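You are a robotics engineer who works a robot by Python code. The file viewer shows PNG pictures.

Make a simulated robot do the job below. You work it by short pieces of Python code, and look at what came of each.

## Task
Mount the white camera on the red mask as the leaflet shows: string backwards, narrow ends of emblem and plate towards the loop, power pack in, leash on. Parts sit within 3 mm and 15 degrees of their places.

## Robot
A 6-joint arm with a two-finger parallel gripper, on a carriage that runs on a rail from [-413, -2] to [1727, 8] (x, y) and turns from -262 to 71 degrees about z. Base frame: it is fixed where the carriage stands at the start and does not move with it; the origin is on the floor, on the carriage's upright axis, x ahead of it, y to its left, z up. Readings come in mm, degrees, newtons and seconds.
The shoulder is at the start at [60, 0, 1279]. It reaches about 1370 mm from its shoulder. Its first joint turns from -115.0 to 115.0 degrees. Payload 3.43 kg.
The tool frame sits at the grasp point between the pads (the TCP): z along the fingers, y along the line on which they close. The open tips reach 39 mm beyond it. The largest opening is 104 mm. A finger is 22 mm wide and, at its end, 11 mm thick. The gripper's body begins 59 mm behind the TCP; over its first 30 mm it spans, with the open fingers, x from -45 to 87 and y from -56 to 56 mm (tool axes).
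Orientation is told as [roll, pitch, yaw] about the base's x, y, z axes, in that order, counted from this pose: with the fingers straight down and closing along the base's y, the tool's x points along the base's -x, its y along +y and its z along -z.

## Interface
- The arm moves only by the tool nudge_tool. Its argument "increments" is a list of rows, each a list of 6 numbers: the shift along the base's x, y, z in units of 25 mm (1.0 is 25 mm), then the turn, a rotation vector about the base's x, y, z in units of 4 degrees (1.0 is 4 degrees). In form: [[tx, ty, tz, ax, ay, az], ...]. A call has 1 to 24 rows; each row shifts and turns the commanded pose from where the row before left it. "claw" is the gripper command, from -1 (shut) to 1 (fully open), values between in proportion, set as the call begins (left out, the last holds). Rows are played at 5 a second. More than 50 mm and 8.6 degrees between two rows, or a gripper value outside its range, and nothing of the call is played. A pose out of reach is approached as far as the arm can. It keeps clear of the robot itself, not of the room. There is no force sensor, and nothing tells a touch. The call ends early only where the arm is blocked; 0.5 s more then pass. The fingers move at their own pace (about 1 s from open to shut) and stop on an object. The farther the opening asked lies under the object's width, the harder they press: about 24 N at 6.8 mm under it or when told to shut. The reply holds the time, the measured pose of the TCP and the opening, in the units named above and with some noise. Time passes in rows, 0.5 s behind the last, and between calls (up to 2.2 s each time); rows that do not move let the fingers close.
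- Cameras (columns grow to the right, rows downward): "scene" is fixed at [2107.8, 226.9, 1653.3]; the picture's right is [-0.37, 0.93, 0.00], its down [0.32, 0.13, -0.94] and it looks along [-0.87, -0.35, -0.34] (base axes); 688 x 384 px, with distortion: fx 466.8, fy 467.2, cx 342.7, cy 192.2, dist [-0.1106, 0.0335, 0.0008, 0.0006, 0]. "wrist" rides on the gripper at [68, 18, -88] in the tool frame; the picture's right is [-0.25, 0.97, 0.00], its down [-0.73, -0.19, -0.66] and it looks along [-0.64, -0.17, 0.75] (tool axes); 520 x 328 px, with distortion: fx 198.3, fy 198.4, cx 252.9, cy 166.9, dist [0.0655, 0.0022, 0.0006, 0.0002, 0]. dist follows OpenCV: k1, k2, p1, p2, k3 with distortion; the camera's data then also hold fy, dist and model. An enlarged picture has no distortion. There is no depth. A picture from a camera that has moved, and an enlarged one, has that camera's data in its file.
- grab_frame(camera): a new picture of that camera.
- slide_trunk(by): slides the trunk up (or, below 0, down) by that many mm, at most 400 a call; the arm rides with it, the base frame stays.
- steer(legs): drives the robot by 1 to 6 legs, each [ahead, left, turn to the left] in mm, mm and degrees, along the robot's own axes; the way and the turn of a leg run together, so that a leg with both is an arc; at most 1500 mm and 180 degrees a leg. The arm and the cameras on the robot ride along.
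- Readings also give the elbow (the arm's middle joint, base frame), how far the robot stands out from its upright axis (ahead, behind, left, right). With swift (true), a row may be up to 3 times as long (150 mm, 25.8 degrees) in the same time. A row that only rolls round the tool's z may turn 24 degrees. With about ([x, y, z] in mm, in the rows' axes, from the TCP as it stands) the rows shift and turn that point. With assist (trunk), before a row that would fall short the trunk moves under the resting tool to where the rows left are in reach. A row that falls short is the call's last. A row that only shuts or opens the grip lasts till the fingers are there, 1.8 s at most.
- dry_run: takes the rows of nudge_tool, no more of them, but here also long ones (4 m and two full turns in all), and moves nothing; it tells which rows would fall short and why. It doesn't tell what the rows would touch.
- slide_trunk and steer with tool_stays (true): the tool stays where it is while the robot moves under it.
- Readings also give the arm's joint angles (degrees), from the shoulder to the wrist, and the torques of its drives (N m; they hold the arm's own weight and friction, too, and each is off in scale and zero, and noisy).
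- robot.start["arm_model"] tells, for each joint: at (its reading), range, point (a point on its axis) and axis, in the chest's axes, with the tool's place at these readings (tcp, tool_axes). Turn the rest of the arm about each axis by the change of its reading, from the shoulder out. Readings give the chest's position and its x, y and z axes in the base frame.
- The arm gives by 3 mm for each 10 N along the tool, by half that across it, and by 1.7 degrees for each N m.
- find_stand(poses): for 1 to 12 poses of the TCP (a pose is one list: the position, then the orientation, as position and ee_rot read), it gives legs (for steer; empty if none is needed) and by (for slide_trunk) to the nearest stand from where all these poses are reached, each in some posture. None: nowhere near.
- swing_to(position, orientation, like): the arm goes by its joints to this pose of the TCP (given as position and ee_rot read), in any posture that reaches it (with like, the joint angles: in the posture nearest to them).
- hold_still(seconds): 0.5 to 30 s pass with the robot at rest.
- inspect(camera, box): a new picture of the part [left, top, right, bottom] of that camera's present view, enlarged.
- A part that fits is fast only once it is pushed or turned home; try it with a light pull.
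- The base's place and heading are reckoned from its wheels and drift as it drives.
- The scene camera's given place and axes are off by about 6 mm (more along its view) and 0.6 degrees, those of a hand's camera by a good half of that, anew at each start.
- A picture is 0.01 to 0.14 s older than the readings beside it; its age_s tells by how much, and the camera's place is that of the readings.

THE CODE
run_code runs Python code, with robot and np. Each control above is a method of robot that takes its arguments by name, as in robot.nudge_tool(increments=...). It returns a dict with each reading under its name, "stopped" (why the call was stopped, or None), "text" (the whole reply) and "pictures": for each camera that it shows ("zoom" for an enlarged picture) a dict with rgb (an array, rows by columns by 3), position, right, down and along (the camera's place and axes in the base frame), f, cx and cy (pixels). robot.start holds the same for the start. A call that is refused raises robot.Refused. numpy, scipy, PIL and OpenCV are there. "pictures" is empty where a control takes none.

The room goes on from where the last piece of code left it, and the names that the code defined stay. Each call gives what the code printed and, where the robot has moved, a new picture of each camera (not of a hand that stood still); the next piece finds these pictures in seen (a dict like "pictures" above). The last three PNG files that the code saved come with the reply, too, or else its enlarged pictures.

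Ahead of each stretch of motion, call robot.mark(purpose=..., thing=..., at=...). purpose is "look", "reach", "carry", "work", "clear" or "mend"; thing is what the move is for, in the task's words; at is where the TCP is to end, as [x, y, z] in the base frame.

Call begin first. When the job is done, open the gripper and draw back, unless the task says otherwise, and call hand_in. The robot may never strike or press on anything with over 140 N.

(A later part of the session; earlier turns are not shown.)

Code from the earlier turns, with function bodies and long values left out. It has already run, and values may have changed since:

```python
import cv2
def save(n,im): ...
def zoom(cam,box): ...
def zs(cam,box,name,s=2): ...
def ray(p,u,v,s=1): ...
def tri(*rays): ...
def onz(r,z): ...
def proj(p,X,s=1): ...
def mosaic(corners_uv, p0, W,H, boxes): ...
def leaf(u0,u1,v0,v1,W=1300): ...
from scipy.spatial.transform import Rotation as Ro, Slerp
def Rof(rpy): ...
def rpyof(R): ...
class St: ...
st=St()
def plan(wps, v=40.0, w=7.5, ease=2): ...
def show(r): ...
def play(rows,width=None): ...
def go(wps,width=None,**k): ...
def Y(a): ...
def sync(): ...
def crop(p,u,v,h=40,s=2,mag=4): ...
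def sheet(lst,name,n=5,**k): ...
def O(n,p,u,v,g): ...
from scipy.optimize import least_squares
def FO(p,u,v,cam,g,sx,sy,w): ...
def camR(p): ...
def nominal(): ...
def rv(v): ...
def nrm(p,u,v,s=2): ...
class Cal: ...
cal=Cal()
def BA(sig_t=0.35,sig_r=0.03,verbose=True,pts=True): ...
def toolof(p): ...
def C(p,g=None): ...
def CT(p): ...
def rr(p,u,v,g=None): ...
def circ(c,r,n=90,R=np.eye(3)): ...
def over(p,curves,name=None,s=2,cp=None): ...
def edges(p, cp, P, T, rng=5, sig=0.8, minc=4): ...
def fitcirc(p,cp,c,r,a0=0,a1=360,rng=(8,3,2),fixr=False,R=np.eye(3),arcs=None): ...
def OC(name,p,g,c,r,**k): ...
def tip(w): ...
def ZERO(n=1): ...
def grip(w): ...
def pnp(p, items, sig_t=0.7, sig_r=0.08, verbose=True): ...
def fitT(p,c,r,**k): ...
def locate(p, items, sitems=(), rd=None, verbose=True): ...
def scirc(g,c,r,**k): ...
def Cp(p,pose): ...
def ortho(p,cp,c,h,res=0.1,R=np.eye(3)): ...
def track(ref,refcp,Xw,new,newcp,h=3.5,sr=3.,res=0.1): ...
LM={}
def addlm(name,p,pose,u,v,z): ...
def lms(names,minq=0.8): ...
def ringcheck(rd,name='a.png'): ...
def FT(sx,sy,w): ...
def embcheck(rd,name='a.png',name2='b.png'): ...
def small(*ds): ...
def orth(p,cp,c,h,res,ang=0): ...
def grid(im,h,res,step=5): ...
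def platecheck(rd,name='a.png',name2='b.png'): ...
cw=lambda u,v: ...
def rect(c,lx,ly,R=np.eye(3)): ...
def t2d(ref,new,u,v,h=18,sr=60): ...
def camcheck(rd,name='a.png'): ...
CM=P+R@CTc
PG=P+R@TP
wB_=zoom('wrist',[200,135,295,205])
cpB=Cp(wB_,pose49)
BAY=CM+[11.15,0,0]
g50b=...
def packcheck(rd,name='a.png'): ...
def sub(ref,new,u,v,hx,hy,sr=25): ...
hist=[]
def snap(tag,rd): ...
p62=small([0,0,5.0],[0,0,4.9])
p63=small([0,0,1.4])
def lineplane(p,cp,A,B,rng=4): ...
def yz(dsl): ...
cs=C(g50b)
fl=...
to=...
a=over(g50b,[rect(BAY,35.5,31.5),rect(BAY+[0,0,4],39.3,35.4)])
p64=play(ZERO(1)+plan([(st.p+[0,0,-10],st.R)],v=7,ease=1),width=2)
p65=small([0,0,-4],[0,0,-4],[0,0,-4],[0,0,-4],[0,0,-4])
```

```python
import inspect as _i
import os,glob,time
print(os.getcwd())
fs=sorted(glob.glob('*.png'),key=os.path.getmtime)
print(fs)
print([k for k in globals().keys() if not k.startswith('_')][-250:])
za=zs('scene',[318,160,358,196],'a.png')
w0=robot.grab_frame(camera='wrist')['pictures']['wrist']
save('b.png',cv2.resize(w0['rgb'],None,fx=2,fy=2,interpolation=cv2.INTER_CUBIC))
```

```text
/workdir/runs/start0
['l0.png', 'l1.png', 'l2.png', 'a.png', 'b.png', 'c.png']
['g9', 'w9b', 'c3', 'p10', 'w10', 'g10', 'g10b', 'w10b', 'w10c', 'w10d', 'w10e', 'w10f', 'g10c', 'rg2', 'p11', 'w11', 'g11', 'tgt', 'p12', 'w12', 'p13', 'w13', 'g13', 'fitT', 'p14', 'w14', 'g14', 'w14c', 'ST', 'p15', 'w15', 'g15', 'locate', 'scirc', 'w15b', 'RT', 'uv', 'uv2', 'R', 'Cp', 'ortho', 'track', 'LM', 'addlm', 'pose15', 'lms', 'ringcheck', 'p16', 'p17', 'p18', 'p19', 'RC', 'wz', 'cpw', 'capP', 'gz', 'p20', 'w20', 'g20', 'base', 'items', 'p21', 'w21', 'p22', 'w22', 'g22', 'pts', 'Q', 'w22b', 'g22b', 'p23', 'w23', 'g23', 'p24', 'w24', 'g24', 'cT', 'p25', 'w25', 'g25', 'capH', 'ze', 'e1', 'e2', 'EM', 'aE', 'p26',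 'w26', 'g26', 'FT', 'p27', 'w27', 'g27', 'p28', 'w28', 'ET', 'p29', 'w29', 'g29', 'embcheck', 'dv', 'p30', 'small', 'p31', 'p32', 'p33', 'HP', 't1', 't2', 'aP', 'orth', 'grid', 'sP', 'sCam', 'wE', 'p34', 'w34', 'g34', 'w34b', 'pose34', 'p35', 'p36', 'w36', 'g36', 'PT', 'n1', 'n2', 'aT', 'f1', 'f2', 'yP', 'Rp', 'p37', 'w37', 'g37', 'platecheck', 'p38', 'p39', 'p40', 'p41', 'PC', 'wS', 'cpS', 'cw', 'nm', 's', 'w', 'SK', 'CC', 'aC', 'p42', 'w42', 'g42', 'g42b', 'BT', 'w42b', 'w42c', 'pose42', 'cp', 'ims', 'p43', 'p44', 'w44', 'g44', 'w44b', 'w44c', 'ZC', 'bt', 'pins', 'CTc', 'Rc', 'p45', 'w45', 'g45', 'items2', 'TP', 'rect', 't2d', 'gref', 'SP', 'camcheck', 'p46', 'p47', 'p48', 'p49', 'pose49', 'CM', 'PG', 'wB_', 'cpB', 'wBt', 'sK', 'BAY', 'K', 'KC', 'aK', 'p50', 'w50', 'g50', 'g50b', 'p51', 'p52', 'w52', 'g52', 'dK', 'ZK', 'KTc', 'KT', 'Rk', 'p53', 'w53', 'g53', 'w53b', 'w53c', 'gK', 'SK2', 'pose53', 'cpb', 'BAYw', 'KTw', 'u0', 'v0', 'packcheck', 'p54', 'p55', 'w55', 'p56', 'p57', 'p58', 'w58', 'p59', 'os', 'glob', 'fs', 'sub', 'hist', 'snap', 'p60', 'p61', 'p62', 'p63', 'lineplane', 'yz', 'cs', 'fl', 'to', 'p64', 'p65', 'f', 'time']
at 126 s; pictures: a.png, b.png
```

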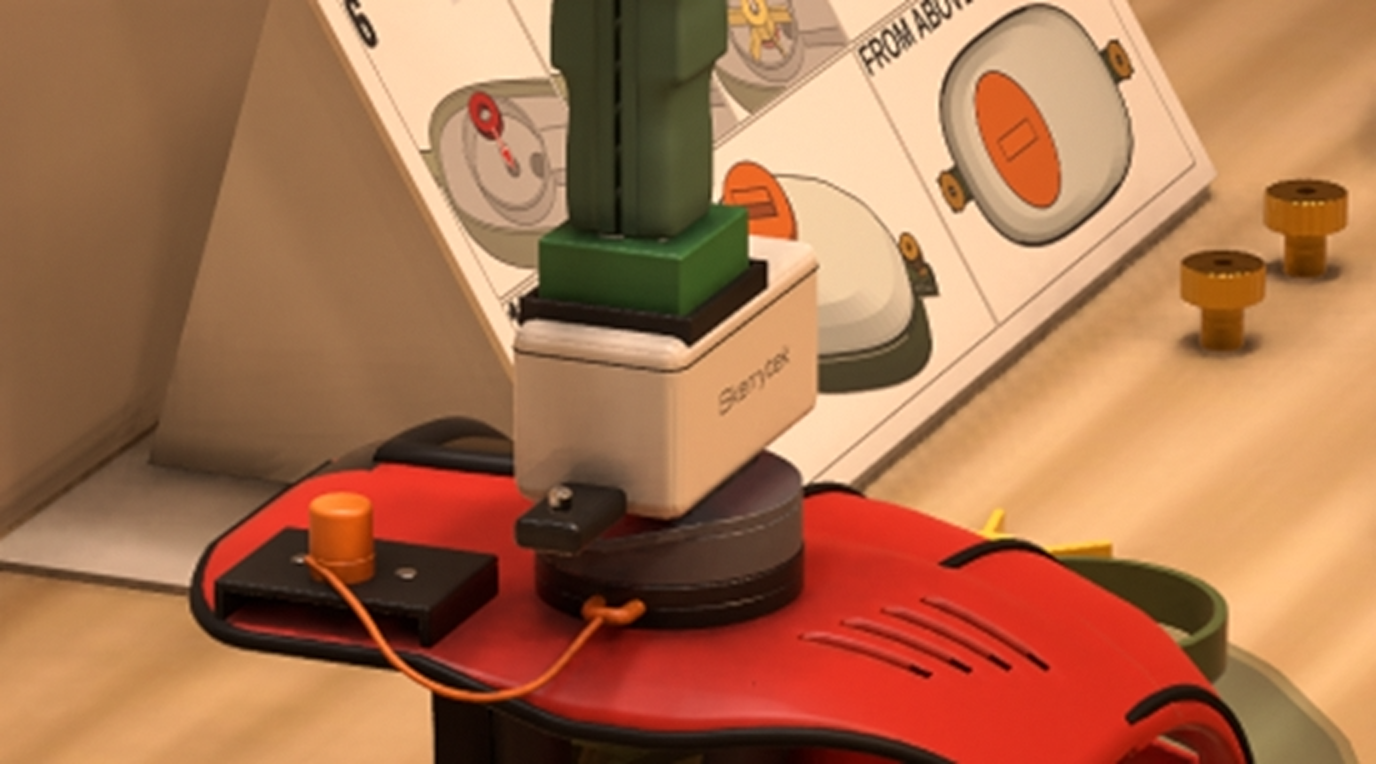

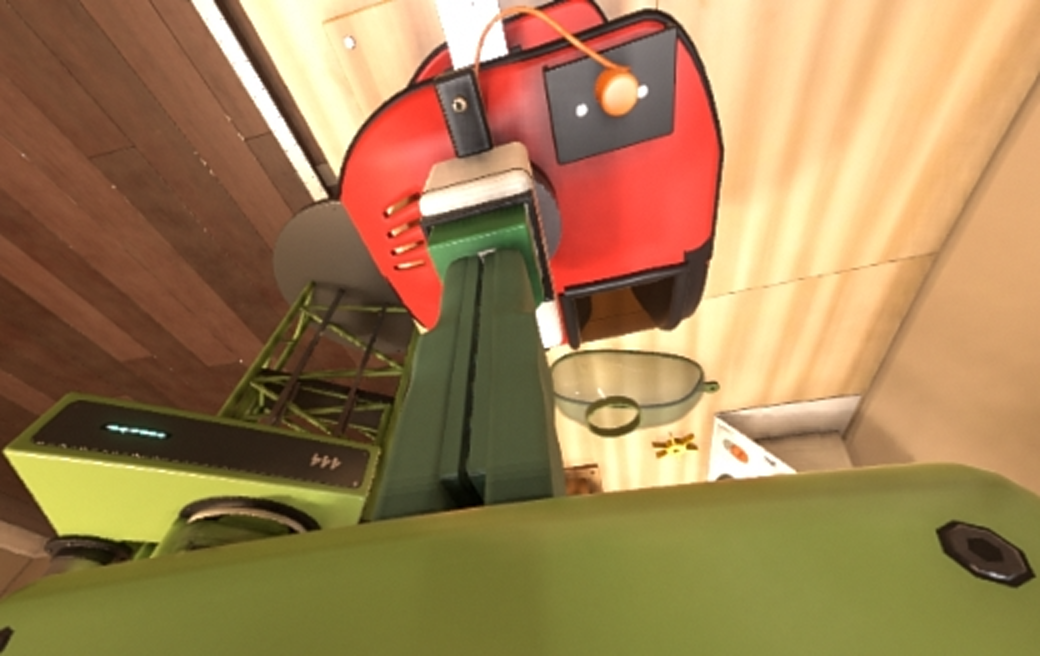

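View /workdir/runs/start0/l0.png

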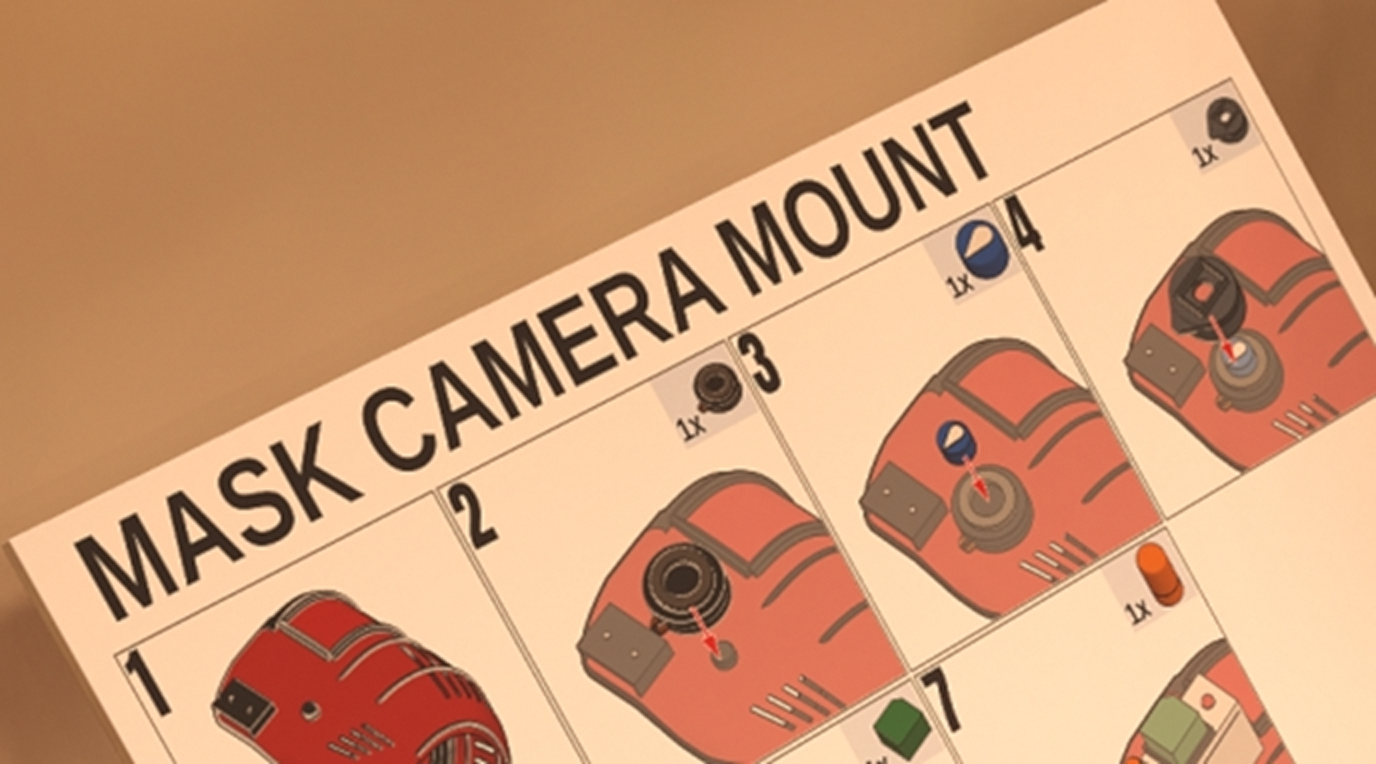

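View /workdir/runs/start0/l1.png

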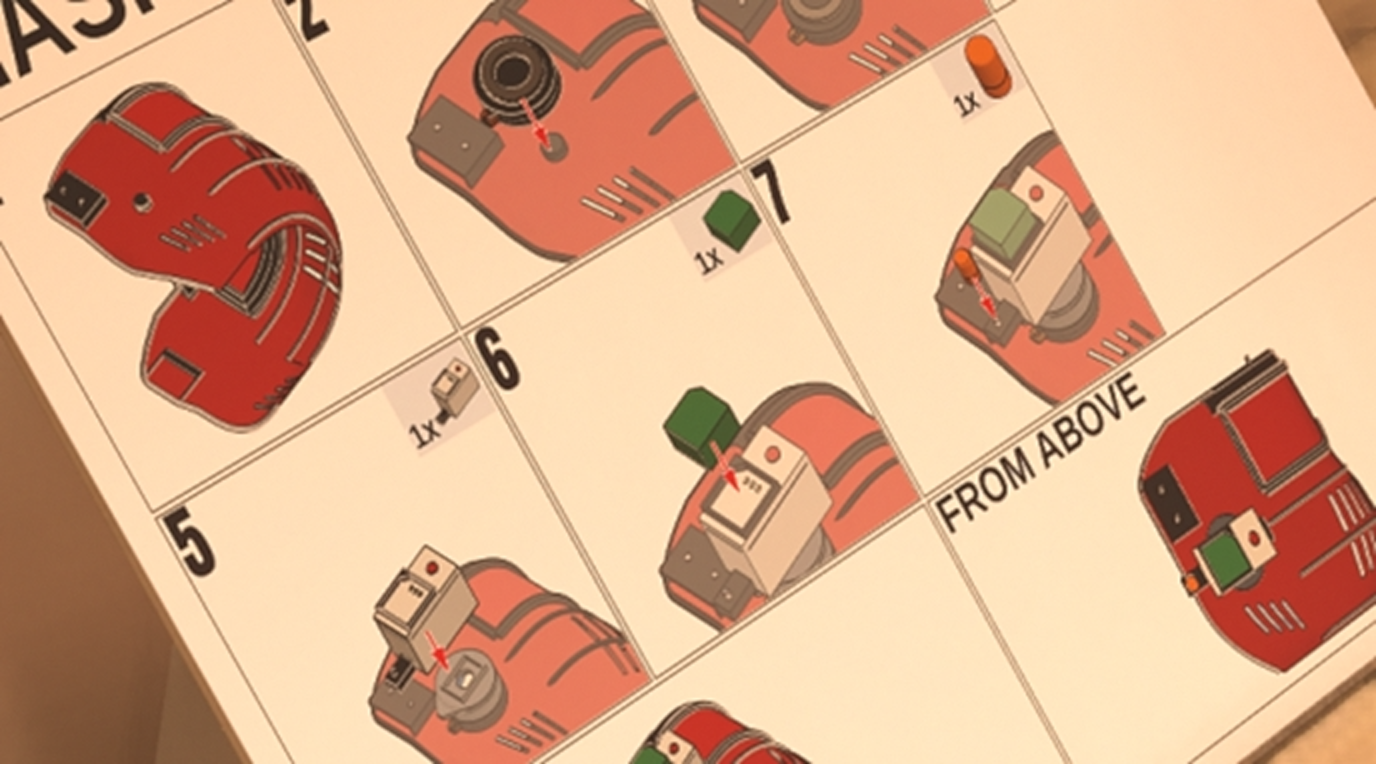

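View /workdir/runs/start0/l2.png

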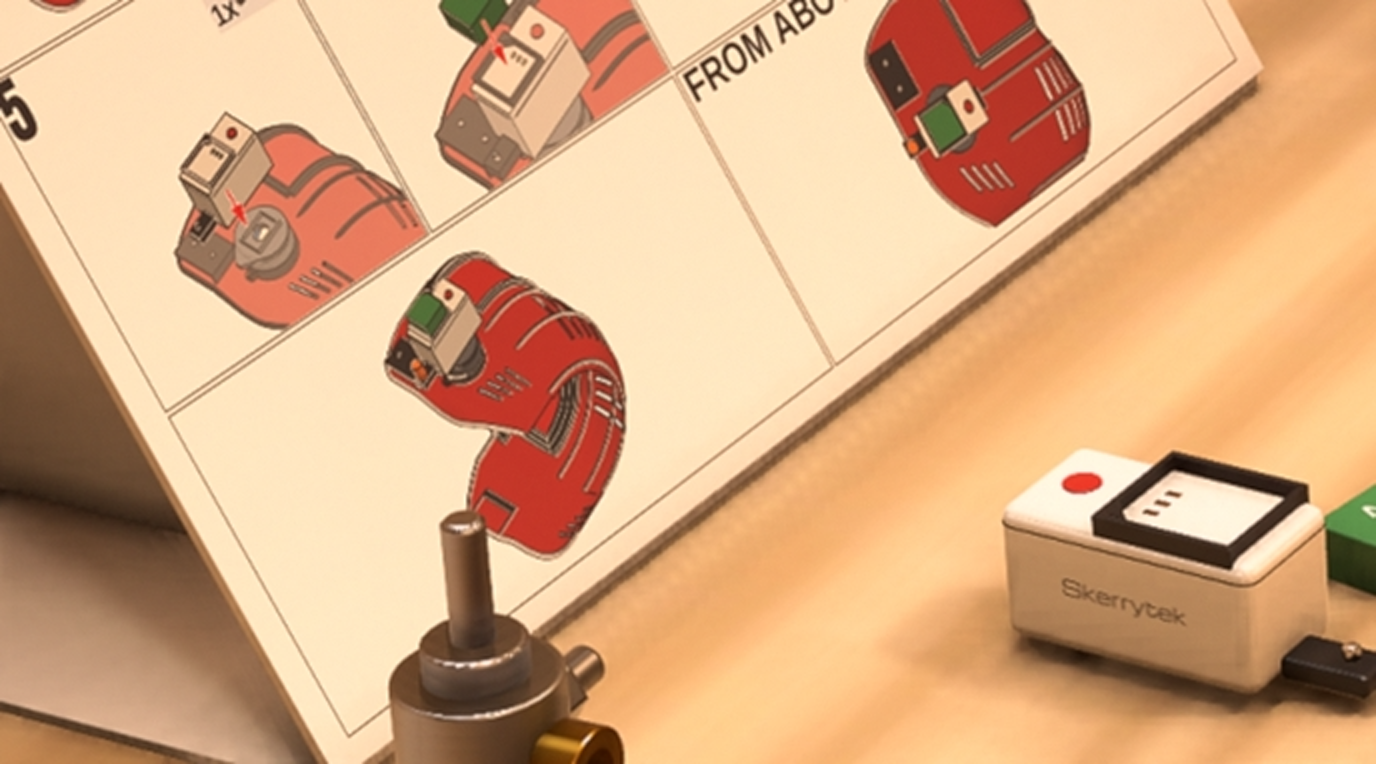

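```python
zg=zs('scene',[312,140,372,190],'a.png')
cg=C(zg)
Pn=np.array([450.6,-488.8,1091.1])
cv=[]
for z in (1071,1090,1110,1130,1150):
    cv.append(np.array([[Pn[0]+11,Pn[1]+y,z] for y in (-30,-20,-10,0,10,20,30)]))
im=over(zg,cv)
for c_ in cv:
    for u,v in proj(cg,c_,2): cv2.circle(im,(int(round(u)),int(round(v))),2,(255,255,255),-1)
save('a.png',im)
print(LM.keys()); print({k:LM[k][2].round(1) for k in LM})
base,items=lms(['peg','rv2','h2','h1','bayc1','bayc2'])
pose=locate(base,items)
print(Ro.from_matrix(pose[1]@Y(-180).T).as_rotvec(degrees=True))
zc=zs('wrist',[285,25,335,65],'b.png')
zp=zs('wrist',[205,25,255,85],'c.png')
```

```text
dict_keys(['v3', 'v4', 'riv2', 'r1', 'vis', 'v1', 'v2', 'hc1', 'btn', 'peg', 'rv2', 'h2', 'h1', 'bayc1', 'bayc2'])
{'v3': array([ 433.2, -445.6,  991.1]), 'v4': array([ 421.7, -441.8,  990.2]), 'riv2': array([ 472.8, -528.7, 1001. ]), 'r1': array([ 398.4, -489.9,  992. ]), 'vis': array([ 387.2, -509.9,  993. ]), 'v1': array([ 456.3, -453.7,  992.2]), 'v2': array([ 444.2, -449.6,  991.8]), 'hc1': array([ 455.2, -561.5, 1000.2]), 'btn': array([ 415.3, -487.9, 1055.2]), 'peg': array([ 490.3, -487.6, 1027.7]), 'rv2': array([ 472.5, -528.5, 1001. ]), 'h2': array([ 455.1, -517.2, 1000. ]), 'h1': array([ 455.2, -562.4, 1000.1]), 'bayc1': array([ 468.2, -504.5, 1059.1]), 'bayc2': array([ 468.2, -471. , 1059.1])}
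lost bayc2 0.78
locate [ 450.14 -488.15 1091.66] d [-0.75 -0.76  0.74 -0.02 -0.04  0.03] res [-0.1  0.4  0.2 -0.4  0.3 -0.8 -0.1 -0.6  0.1  1.5] sd [0.16 0.12 0.41]
[-0.15 -0.19  0.11]
at 126 s; pictures: a.png, b.png, c.png
```

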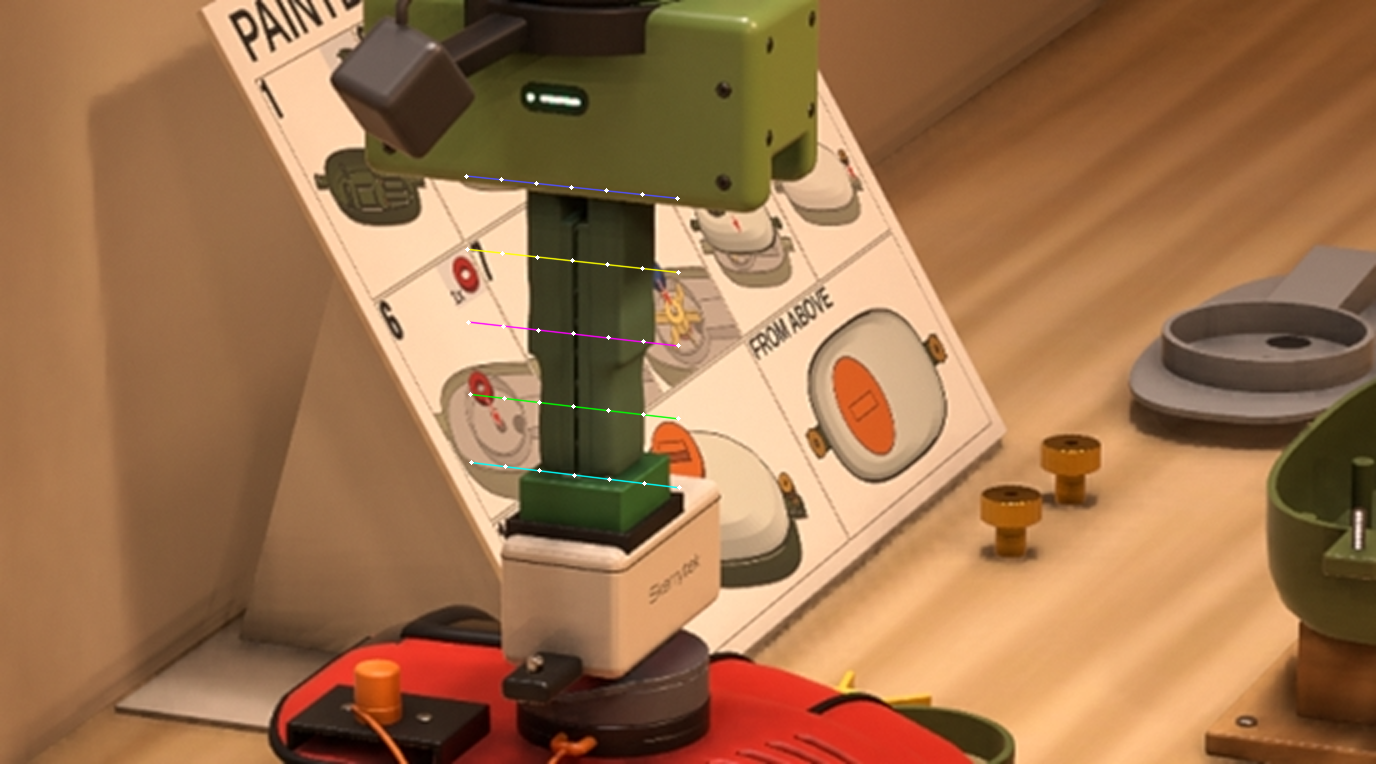

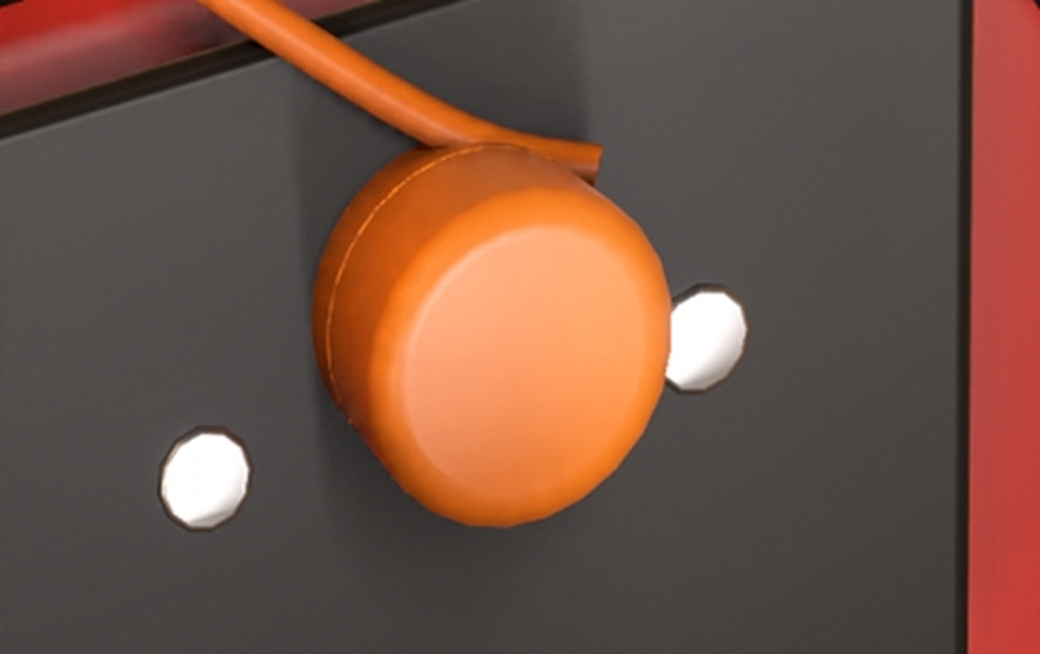

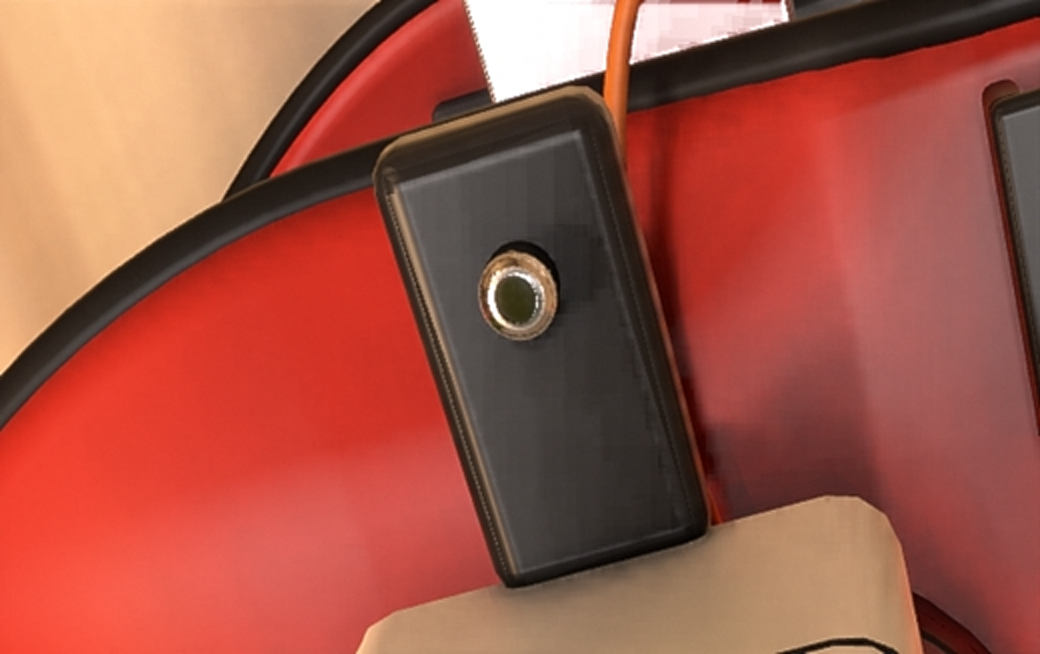

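```python
cpz=Cp(zc,pose)
c0=onz(ray(cpz,525,360,2),1015.2); print(c0)
print(fitcirc(zc,cpz,c0,4.5,rng=(6,3,2)))
ct_,r_,_,_=fitcirc(zc,cpz,c0,4.5,rng=(6,3,2))
cb_=fitcirc(zc,cpz,[ct_[0],ct_[1],1004.9],6.3,arcs=[(10,120)],rng=(6,3,2)); print(cb_)
over(zc,[circ(ct_,r_),circ([ct_[0],ct_[1],1013.7],6),circ([ct_[0],ct_[1],1000.4],6.3),circ([ct_[0],ct_[1],1005],6.3)],'a.png',cp=cpz)
zsc=zs('scene',[320,178,338,192],'b.png')
over(zsc,[circ(ct_,r_),circ([ct_[0],ct_[1],1013.7],6),circ([ct_[0],ct_[1],1000.4],6.3),[PG]],'b.png')
cpp=Cp(zp,pose)
g0=onz(ray(cpp,518,295,2),1027.75); print(g0)
print(fitcirc(zp,cpp,g0,2.25,rng=(4,2,2)))
```

```text
[ 477.19 -540.14 1015.2 ]
(array([ 477.03, -540.04, 1015.2 ]), np.float64(4.944272229845995), 0.3523495486973178, 104)
(array([ 477.03, -539.99, 1004.9 ]), np.float64(6.2435201129545534), 0.013298665576217774, 54)
[ 490.4  -487.53 1027.75]
(array([ 490.36, -487.46, 1027.75]), np.float64(2.2391676395929934), 0.22842848415874178, 116)
at 126 s; pictures: a.png, b.png
```

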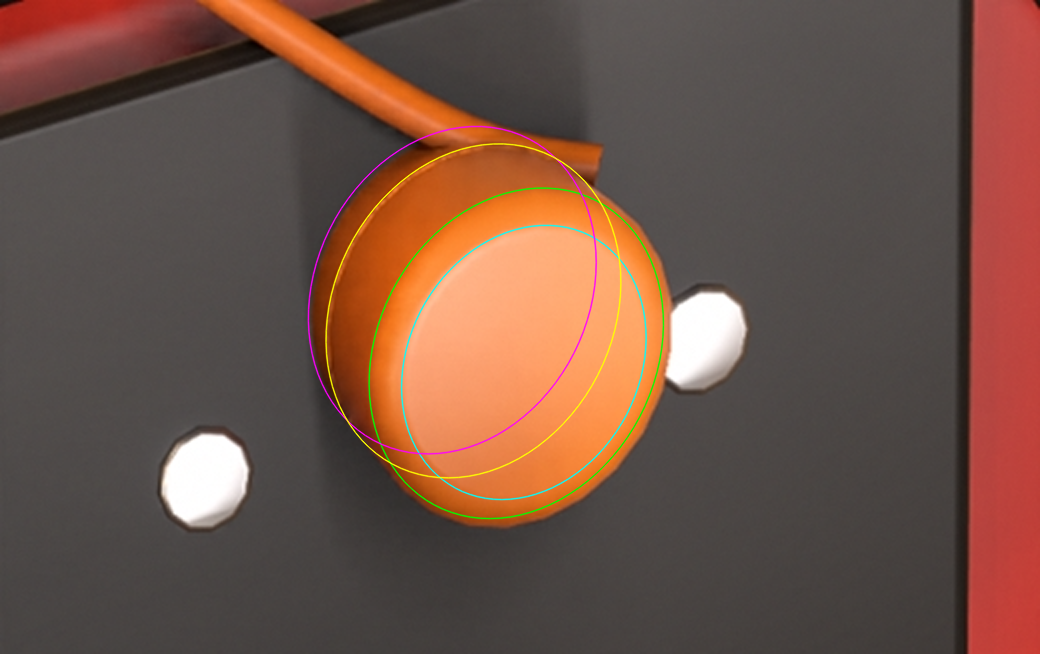

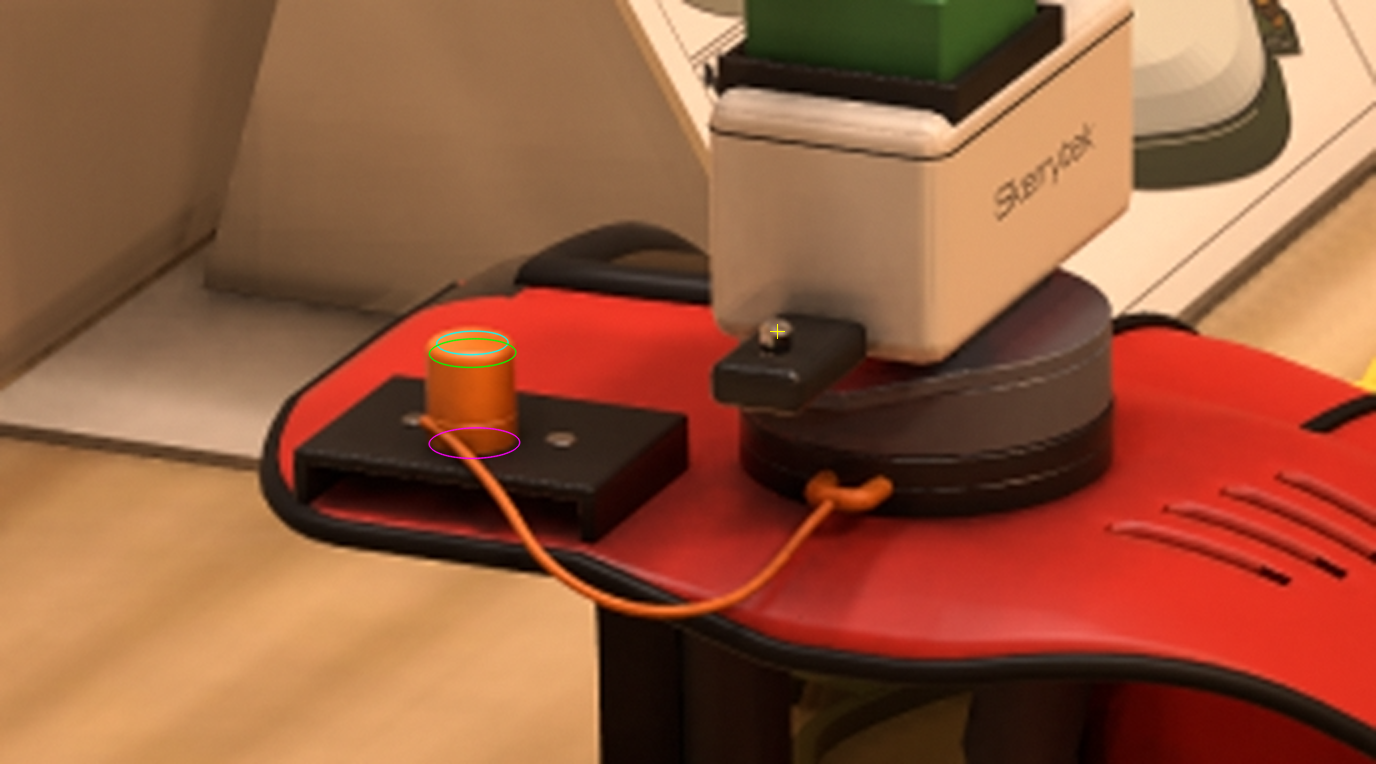

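```python
CAP=np.array([477.03,-540.02,1015.2])
R=Y(-180)
rows=plan([([451.3,-489.1,1100],R),([458,-502,1110],R),([475,-533,1104],R),([478.8,-540.7,1086],R),([478.8,-540.7,1058],R)],v=20,ease=2)
print(len(rows)); print((st.p+np.cumsum(np.array(rows)[:,:3],0)*25).round(1))
d=robot.dry_run(increments=rows); print(d['text'])
if 'short' not in d['text'] or 'no row' in d['text'].lower() or 'all' in d['text'].lower():
    robot.mark(purpose='reach',thing='leash cap',at=[477.5,-540,1030])
    p66=play(rows)
    base,items=lms(['peg','rv2','h2','h1','bayc1','bayc2'])
    pose66=locate(base,items,rd=p66)
    zs('scene',[316,158,356,196],'a.png')
```

```text
9
[[ 451.3 -489.1 1077.1]
 [ 451.9 -490.3 1089.5]
 [ 455.3 -496.7 1102.2]
 [ 462.4 -510.  1107.1]
 [ 470.5 -524.9 1103.8]
 [ 476.2 -535.6 1093.1]
 [ 478.4 -540.  1077.5]
 [ 478.8 -540.7 1064.5]
 [ 478.8 -540.7 1058. ]]
every row is in reach
t 127.9 pos [478.2, -539.8, 1058.5] rot [0.1, 0.1, -179.8] w 0.0 stopped None
  cmd [ 478.8 -540.7 1058. ] [   0.    0. -180.] q [13.7, 26.8, 0.0, 117.0, 0.1, 36.1, 130.2] tau [0.43, -31.46, 0.12, -7.41, 0.08, -0.05, -0.03]
lost peg 0.66
lost rv2 0.74
lost h2 0.26
lost bayc1 0.66
lost bayc2 0.56
locate [ 477.24 -539.21 1058.26] d [-0.07 -0.22  0.04 -0.    0.    0.  ] res [0.1 0. ] sd [0.41 0.21 0.6 ]
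at 128 s; pictures: scene, wrist, a.png
```

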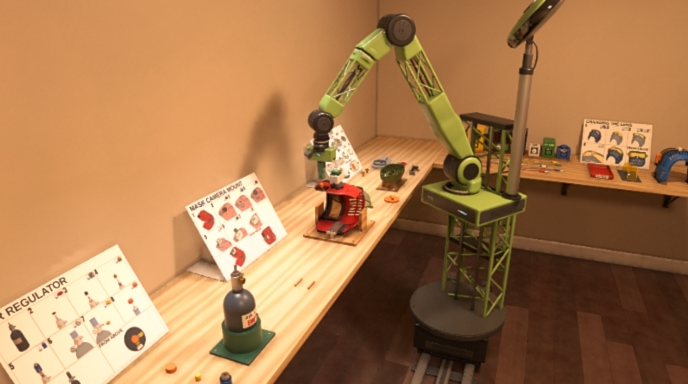

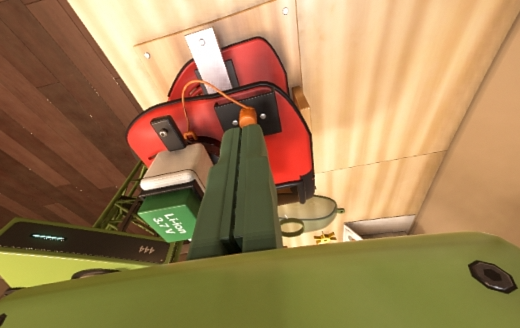

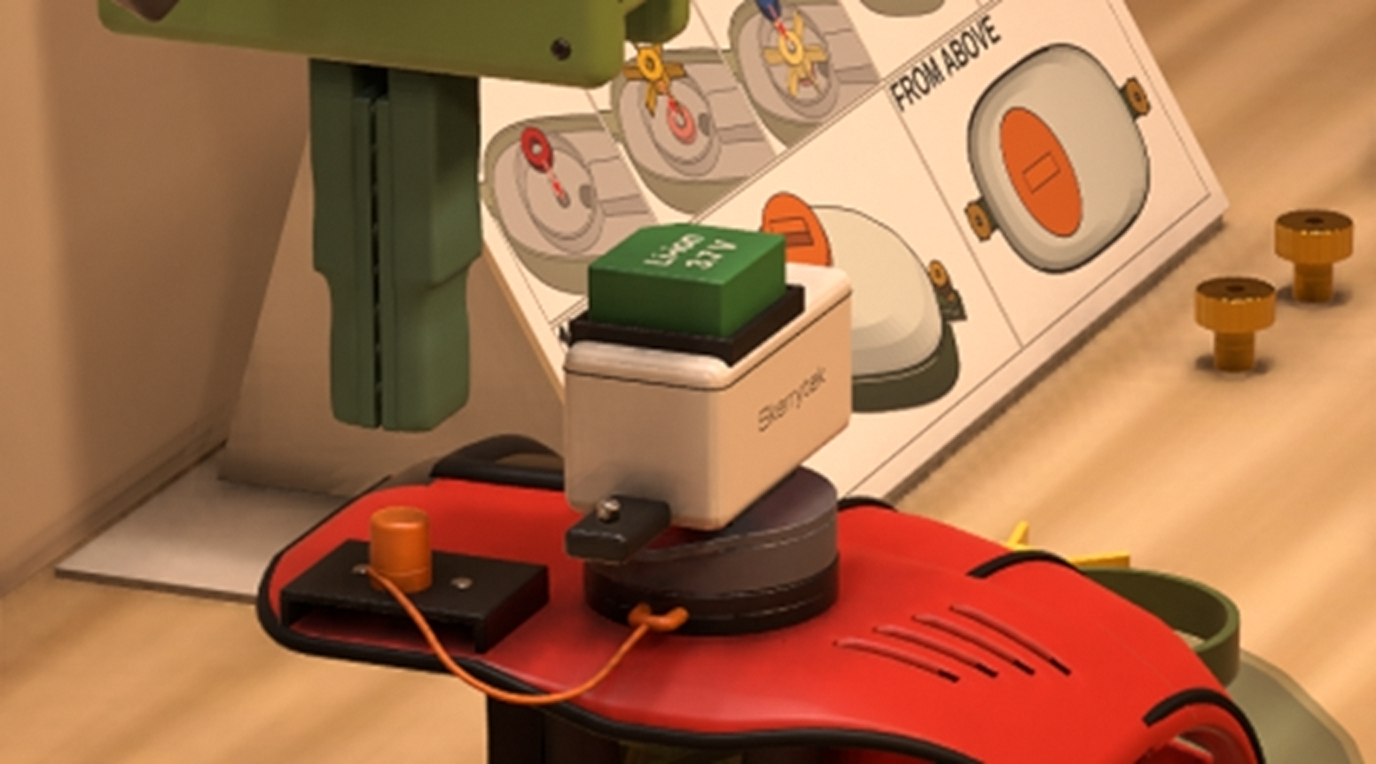

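```python
w66=zs('wrist',[222,92,282,132],'a.png')
w66p=zs('wrist',[145,112,195,152],'b.png')
w66k=zs('wrist',[125,160,215,250],'c.png')
cp=Cp(w66,pose66)
over(w66,[circ(CAP,4.94),circ([CAP[0],CAP[1],1013.7],6),circ([CAP[0],CAP[1],1000.4],6.3),circ([CAP[0],CAP[1],1004.9],6.24),[LM['rv2'][2]],[cal.X['riv1']]],'a.png',cp=cp)
over(w66p,[[LM['peg'][2]]],'b.png',cp=Cp(w66p,pose66))
```

```text
at 128 s; pictures: c.png, a.png, b.png
```

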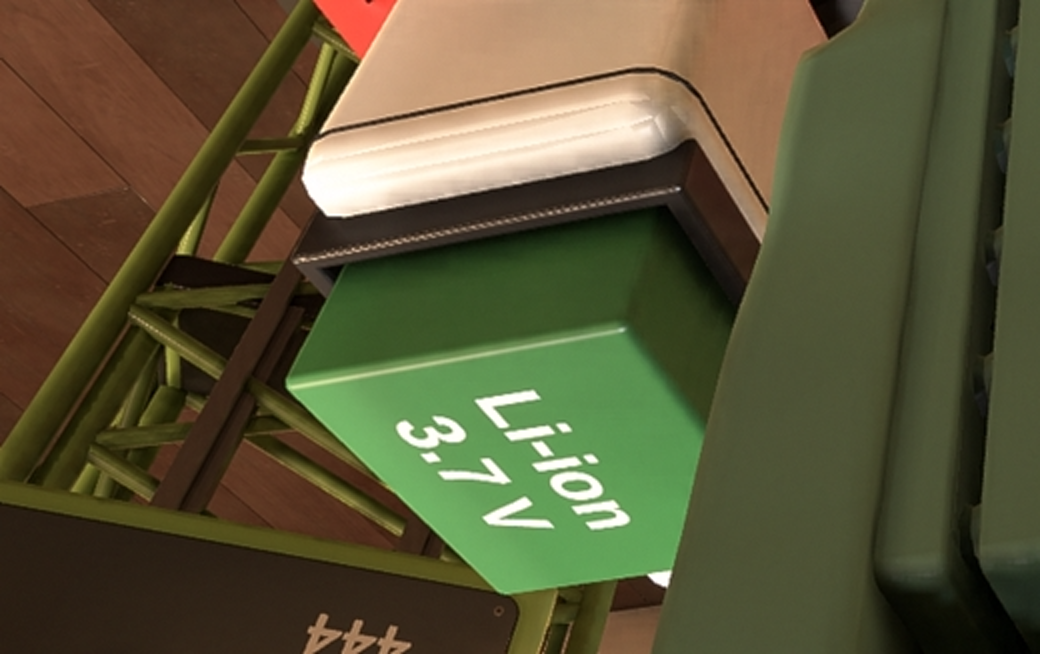

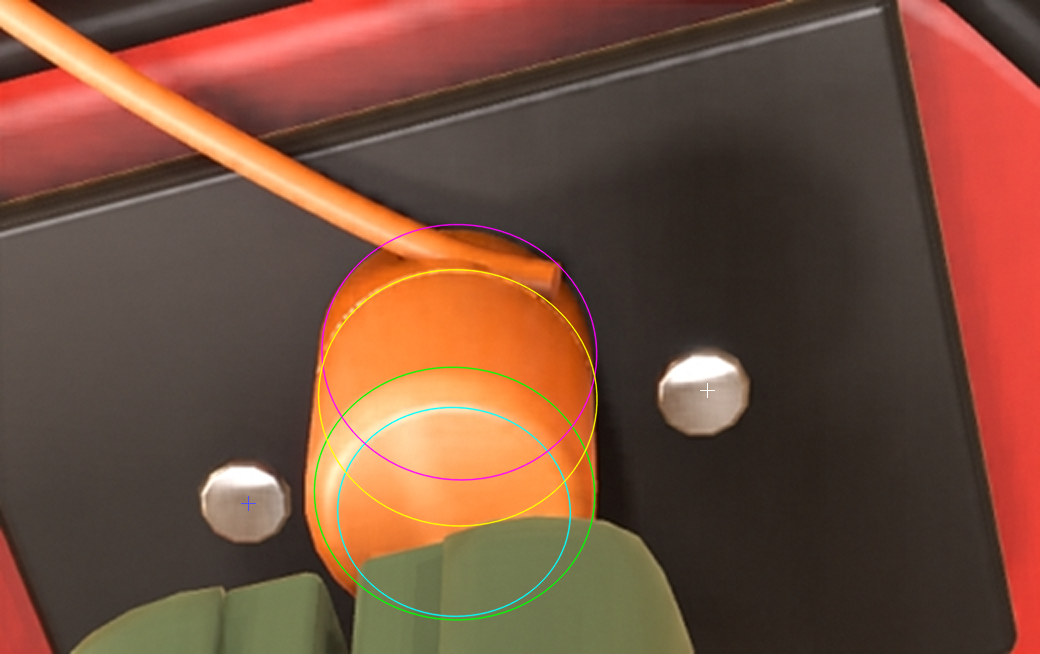

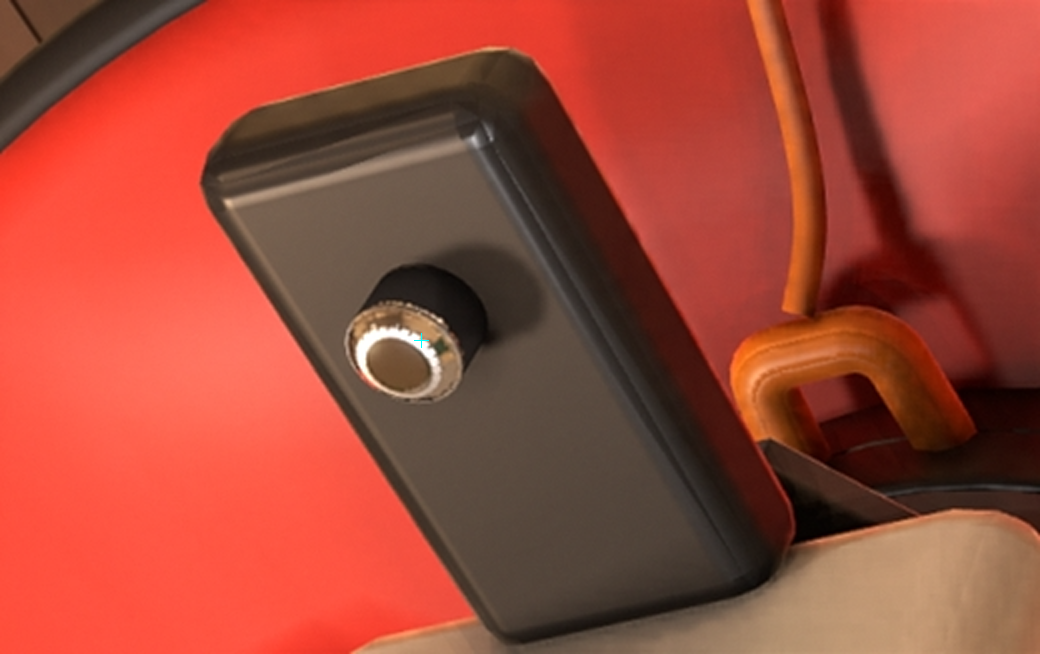

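```python
pose66=locate(base,items+[(w66,LM['rv2'][2],245,503),(w66,np.array([472.7,-550.5,1001.1]),704,393)],rd=p66)
PTOP,res=tri(ray(Cp(w66p,pose66),394,366,2),ray(Cp(zp,pose),515,297,2)); print('peg top',PTOP,res)
print('peg base',onz(ray(Cp(w66p,pose66),432,315,2),1023.5))
d=np.array([477.4,-540.0,1030.0])-pose66[0]; print(d)
robot.mark(purpose='reach',thing='leash cap',at=[477.4,-540,1030])
p67=go([(st.p+[d[0],d[1],-8],R),(st.p+d,R)],width=20,v=8,ease=2)
w67=zs('wrist',[215,100,295,160],'a.png')
g67=zs('scene',[318,174,342,192],'b.png')
```

```text
locate [ 477.12 -539.22 1058.11] d [-0.19 -0.23 -0.11 -0.    0.    0.  ] res [ 0.  -0.1  0.5 -0.1 -0.4  0.2] sd [0.31 0.14 0.53]
peg top [ 490.77 -487.74 1030.4 ] [0.04, 0.04]
peg base [ 489.27 -486.03 1023.5 ]
[  0.28  -0.78 -28.11]
t 129.5 pos [479.5, -539.1, 1028.4] rot [0.0, 0.1, -179.7] w 20.2 stopped None
  cmd [ 479.08 -541.48 1029.89] [   0.    0. -180.] q [13.7, 28.8, 0.0, 118.1, 0.1, 33.0, 130.2] tau [0.34, -32.55, 0.25, -7.25, -0.14, -0.11, 0.03]
at 129 s; pictures: scene, wrist, a.png, b.png
```

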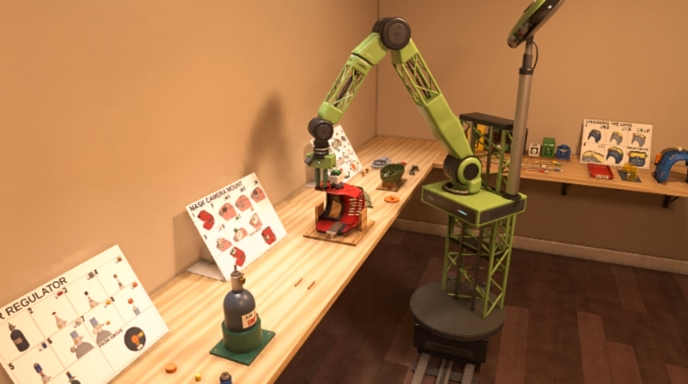

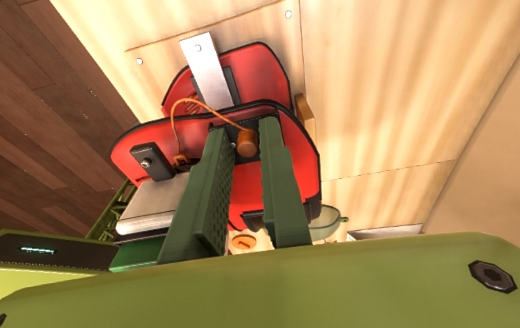

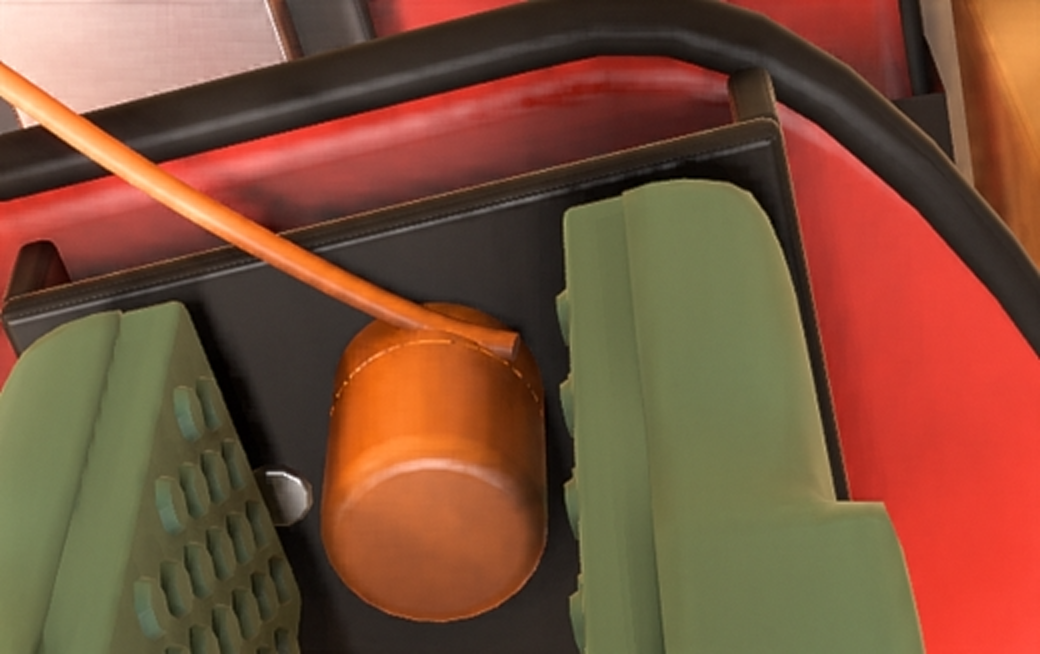

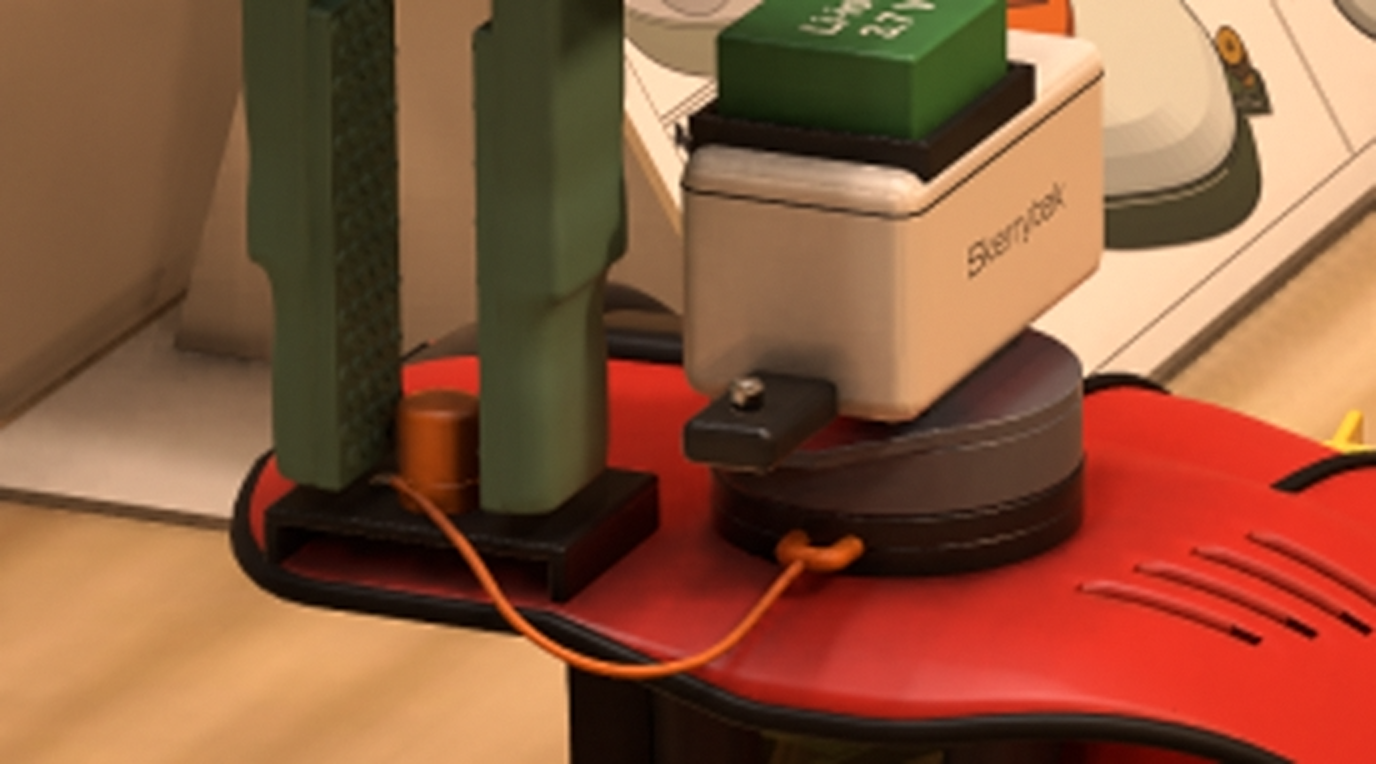

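```python
print(toolof(w67)[0])
ct=CT(w67)
def capfit(p,x0,verbose=True):
    # cap axis along tool z; fit top circle (r 4.94) and collar circle (r 6.24, 10.3 lower) in tool frame
    cT_=CT(p); x=np.array(x0,float)
    a1=np.radians(np.arange(0,360,3.)); a2=np.radians(np.arange(-60,90,2.))
    for g in (6,3,2):
        E=[]
        for a,r,dz in ((a1,4.94,0),(a2,6.24,10.3)):
            U=np.stack([np.cos(a),np.sin(a),0*a],1); T=np.stack([-np.sin(a),np.cos(a),0*a],1)
            e,n,ok=edges(p,cT_,x+[0,0,dz]+r*U,T,g,minc=1.5); E.append((U,r,dz,e,n,ok))
        def f(y): return np.concatenate([((proj(cT_,y+[0,0,dz]+r*U)-e)*n).sum(1)[ok] for U,r,dz,e,n,ok in E])
        s=least_squares(f,x,loss='cauchy',f_scale=0.7); x=s.x
    if verbose: print('cap top in tool',x,np.median(np.abs(s.fun)))
    return x
c0=onz(ray(ct,436,545,2),13.8); print(c0)
cT67=capfit(w67,c0)
over(w67,[circ(cT67,4.94),circ(cT67+[0,0,10.3],6.24),circ(cT67+[0,0,14.5],6.24),[FT(1,1,20.2)],[FT(1,-1,20.2)]],'a.png',cp=ct)
w67p=zs('wrist',[122,138,172,178],'b.png')
```

```text
[ 477.82 -538.89 1028.71]
[-1.79  0.47 13.8 ]
cap top in tool [1.56 1.47 8.83] 0.2286171511673088
at 129 s; pictures: a.png, b.png
```

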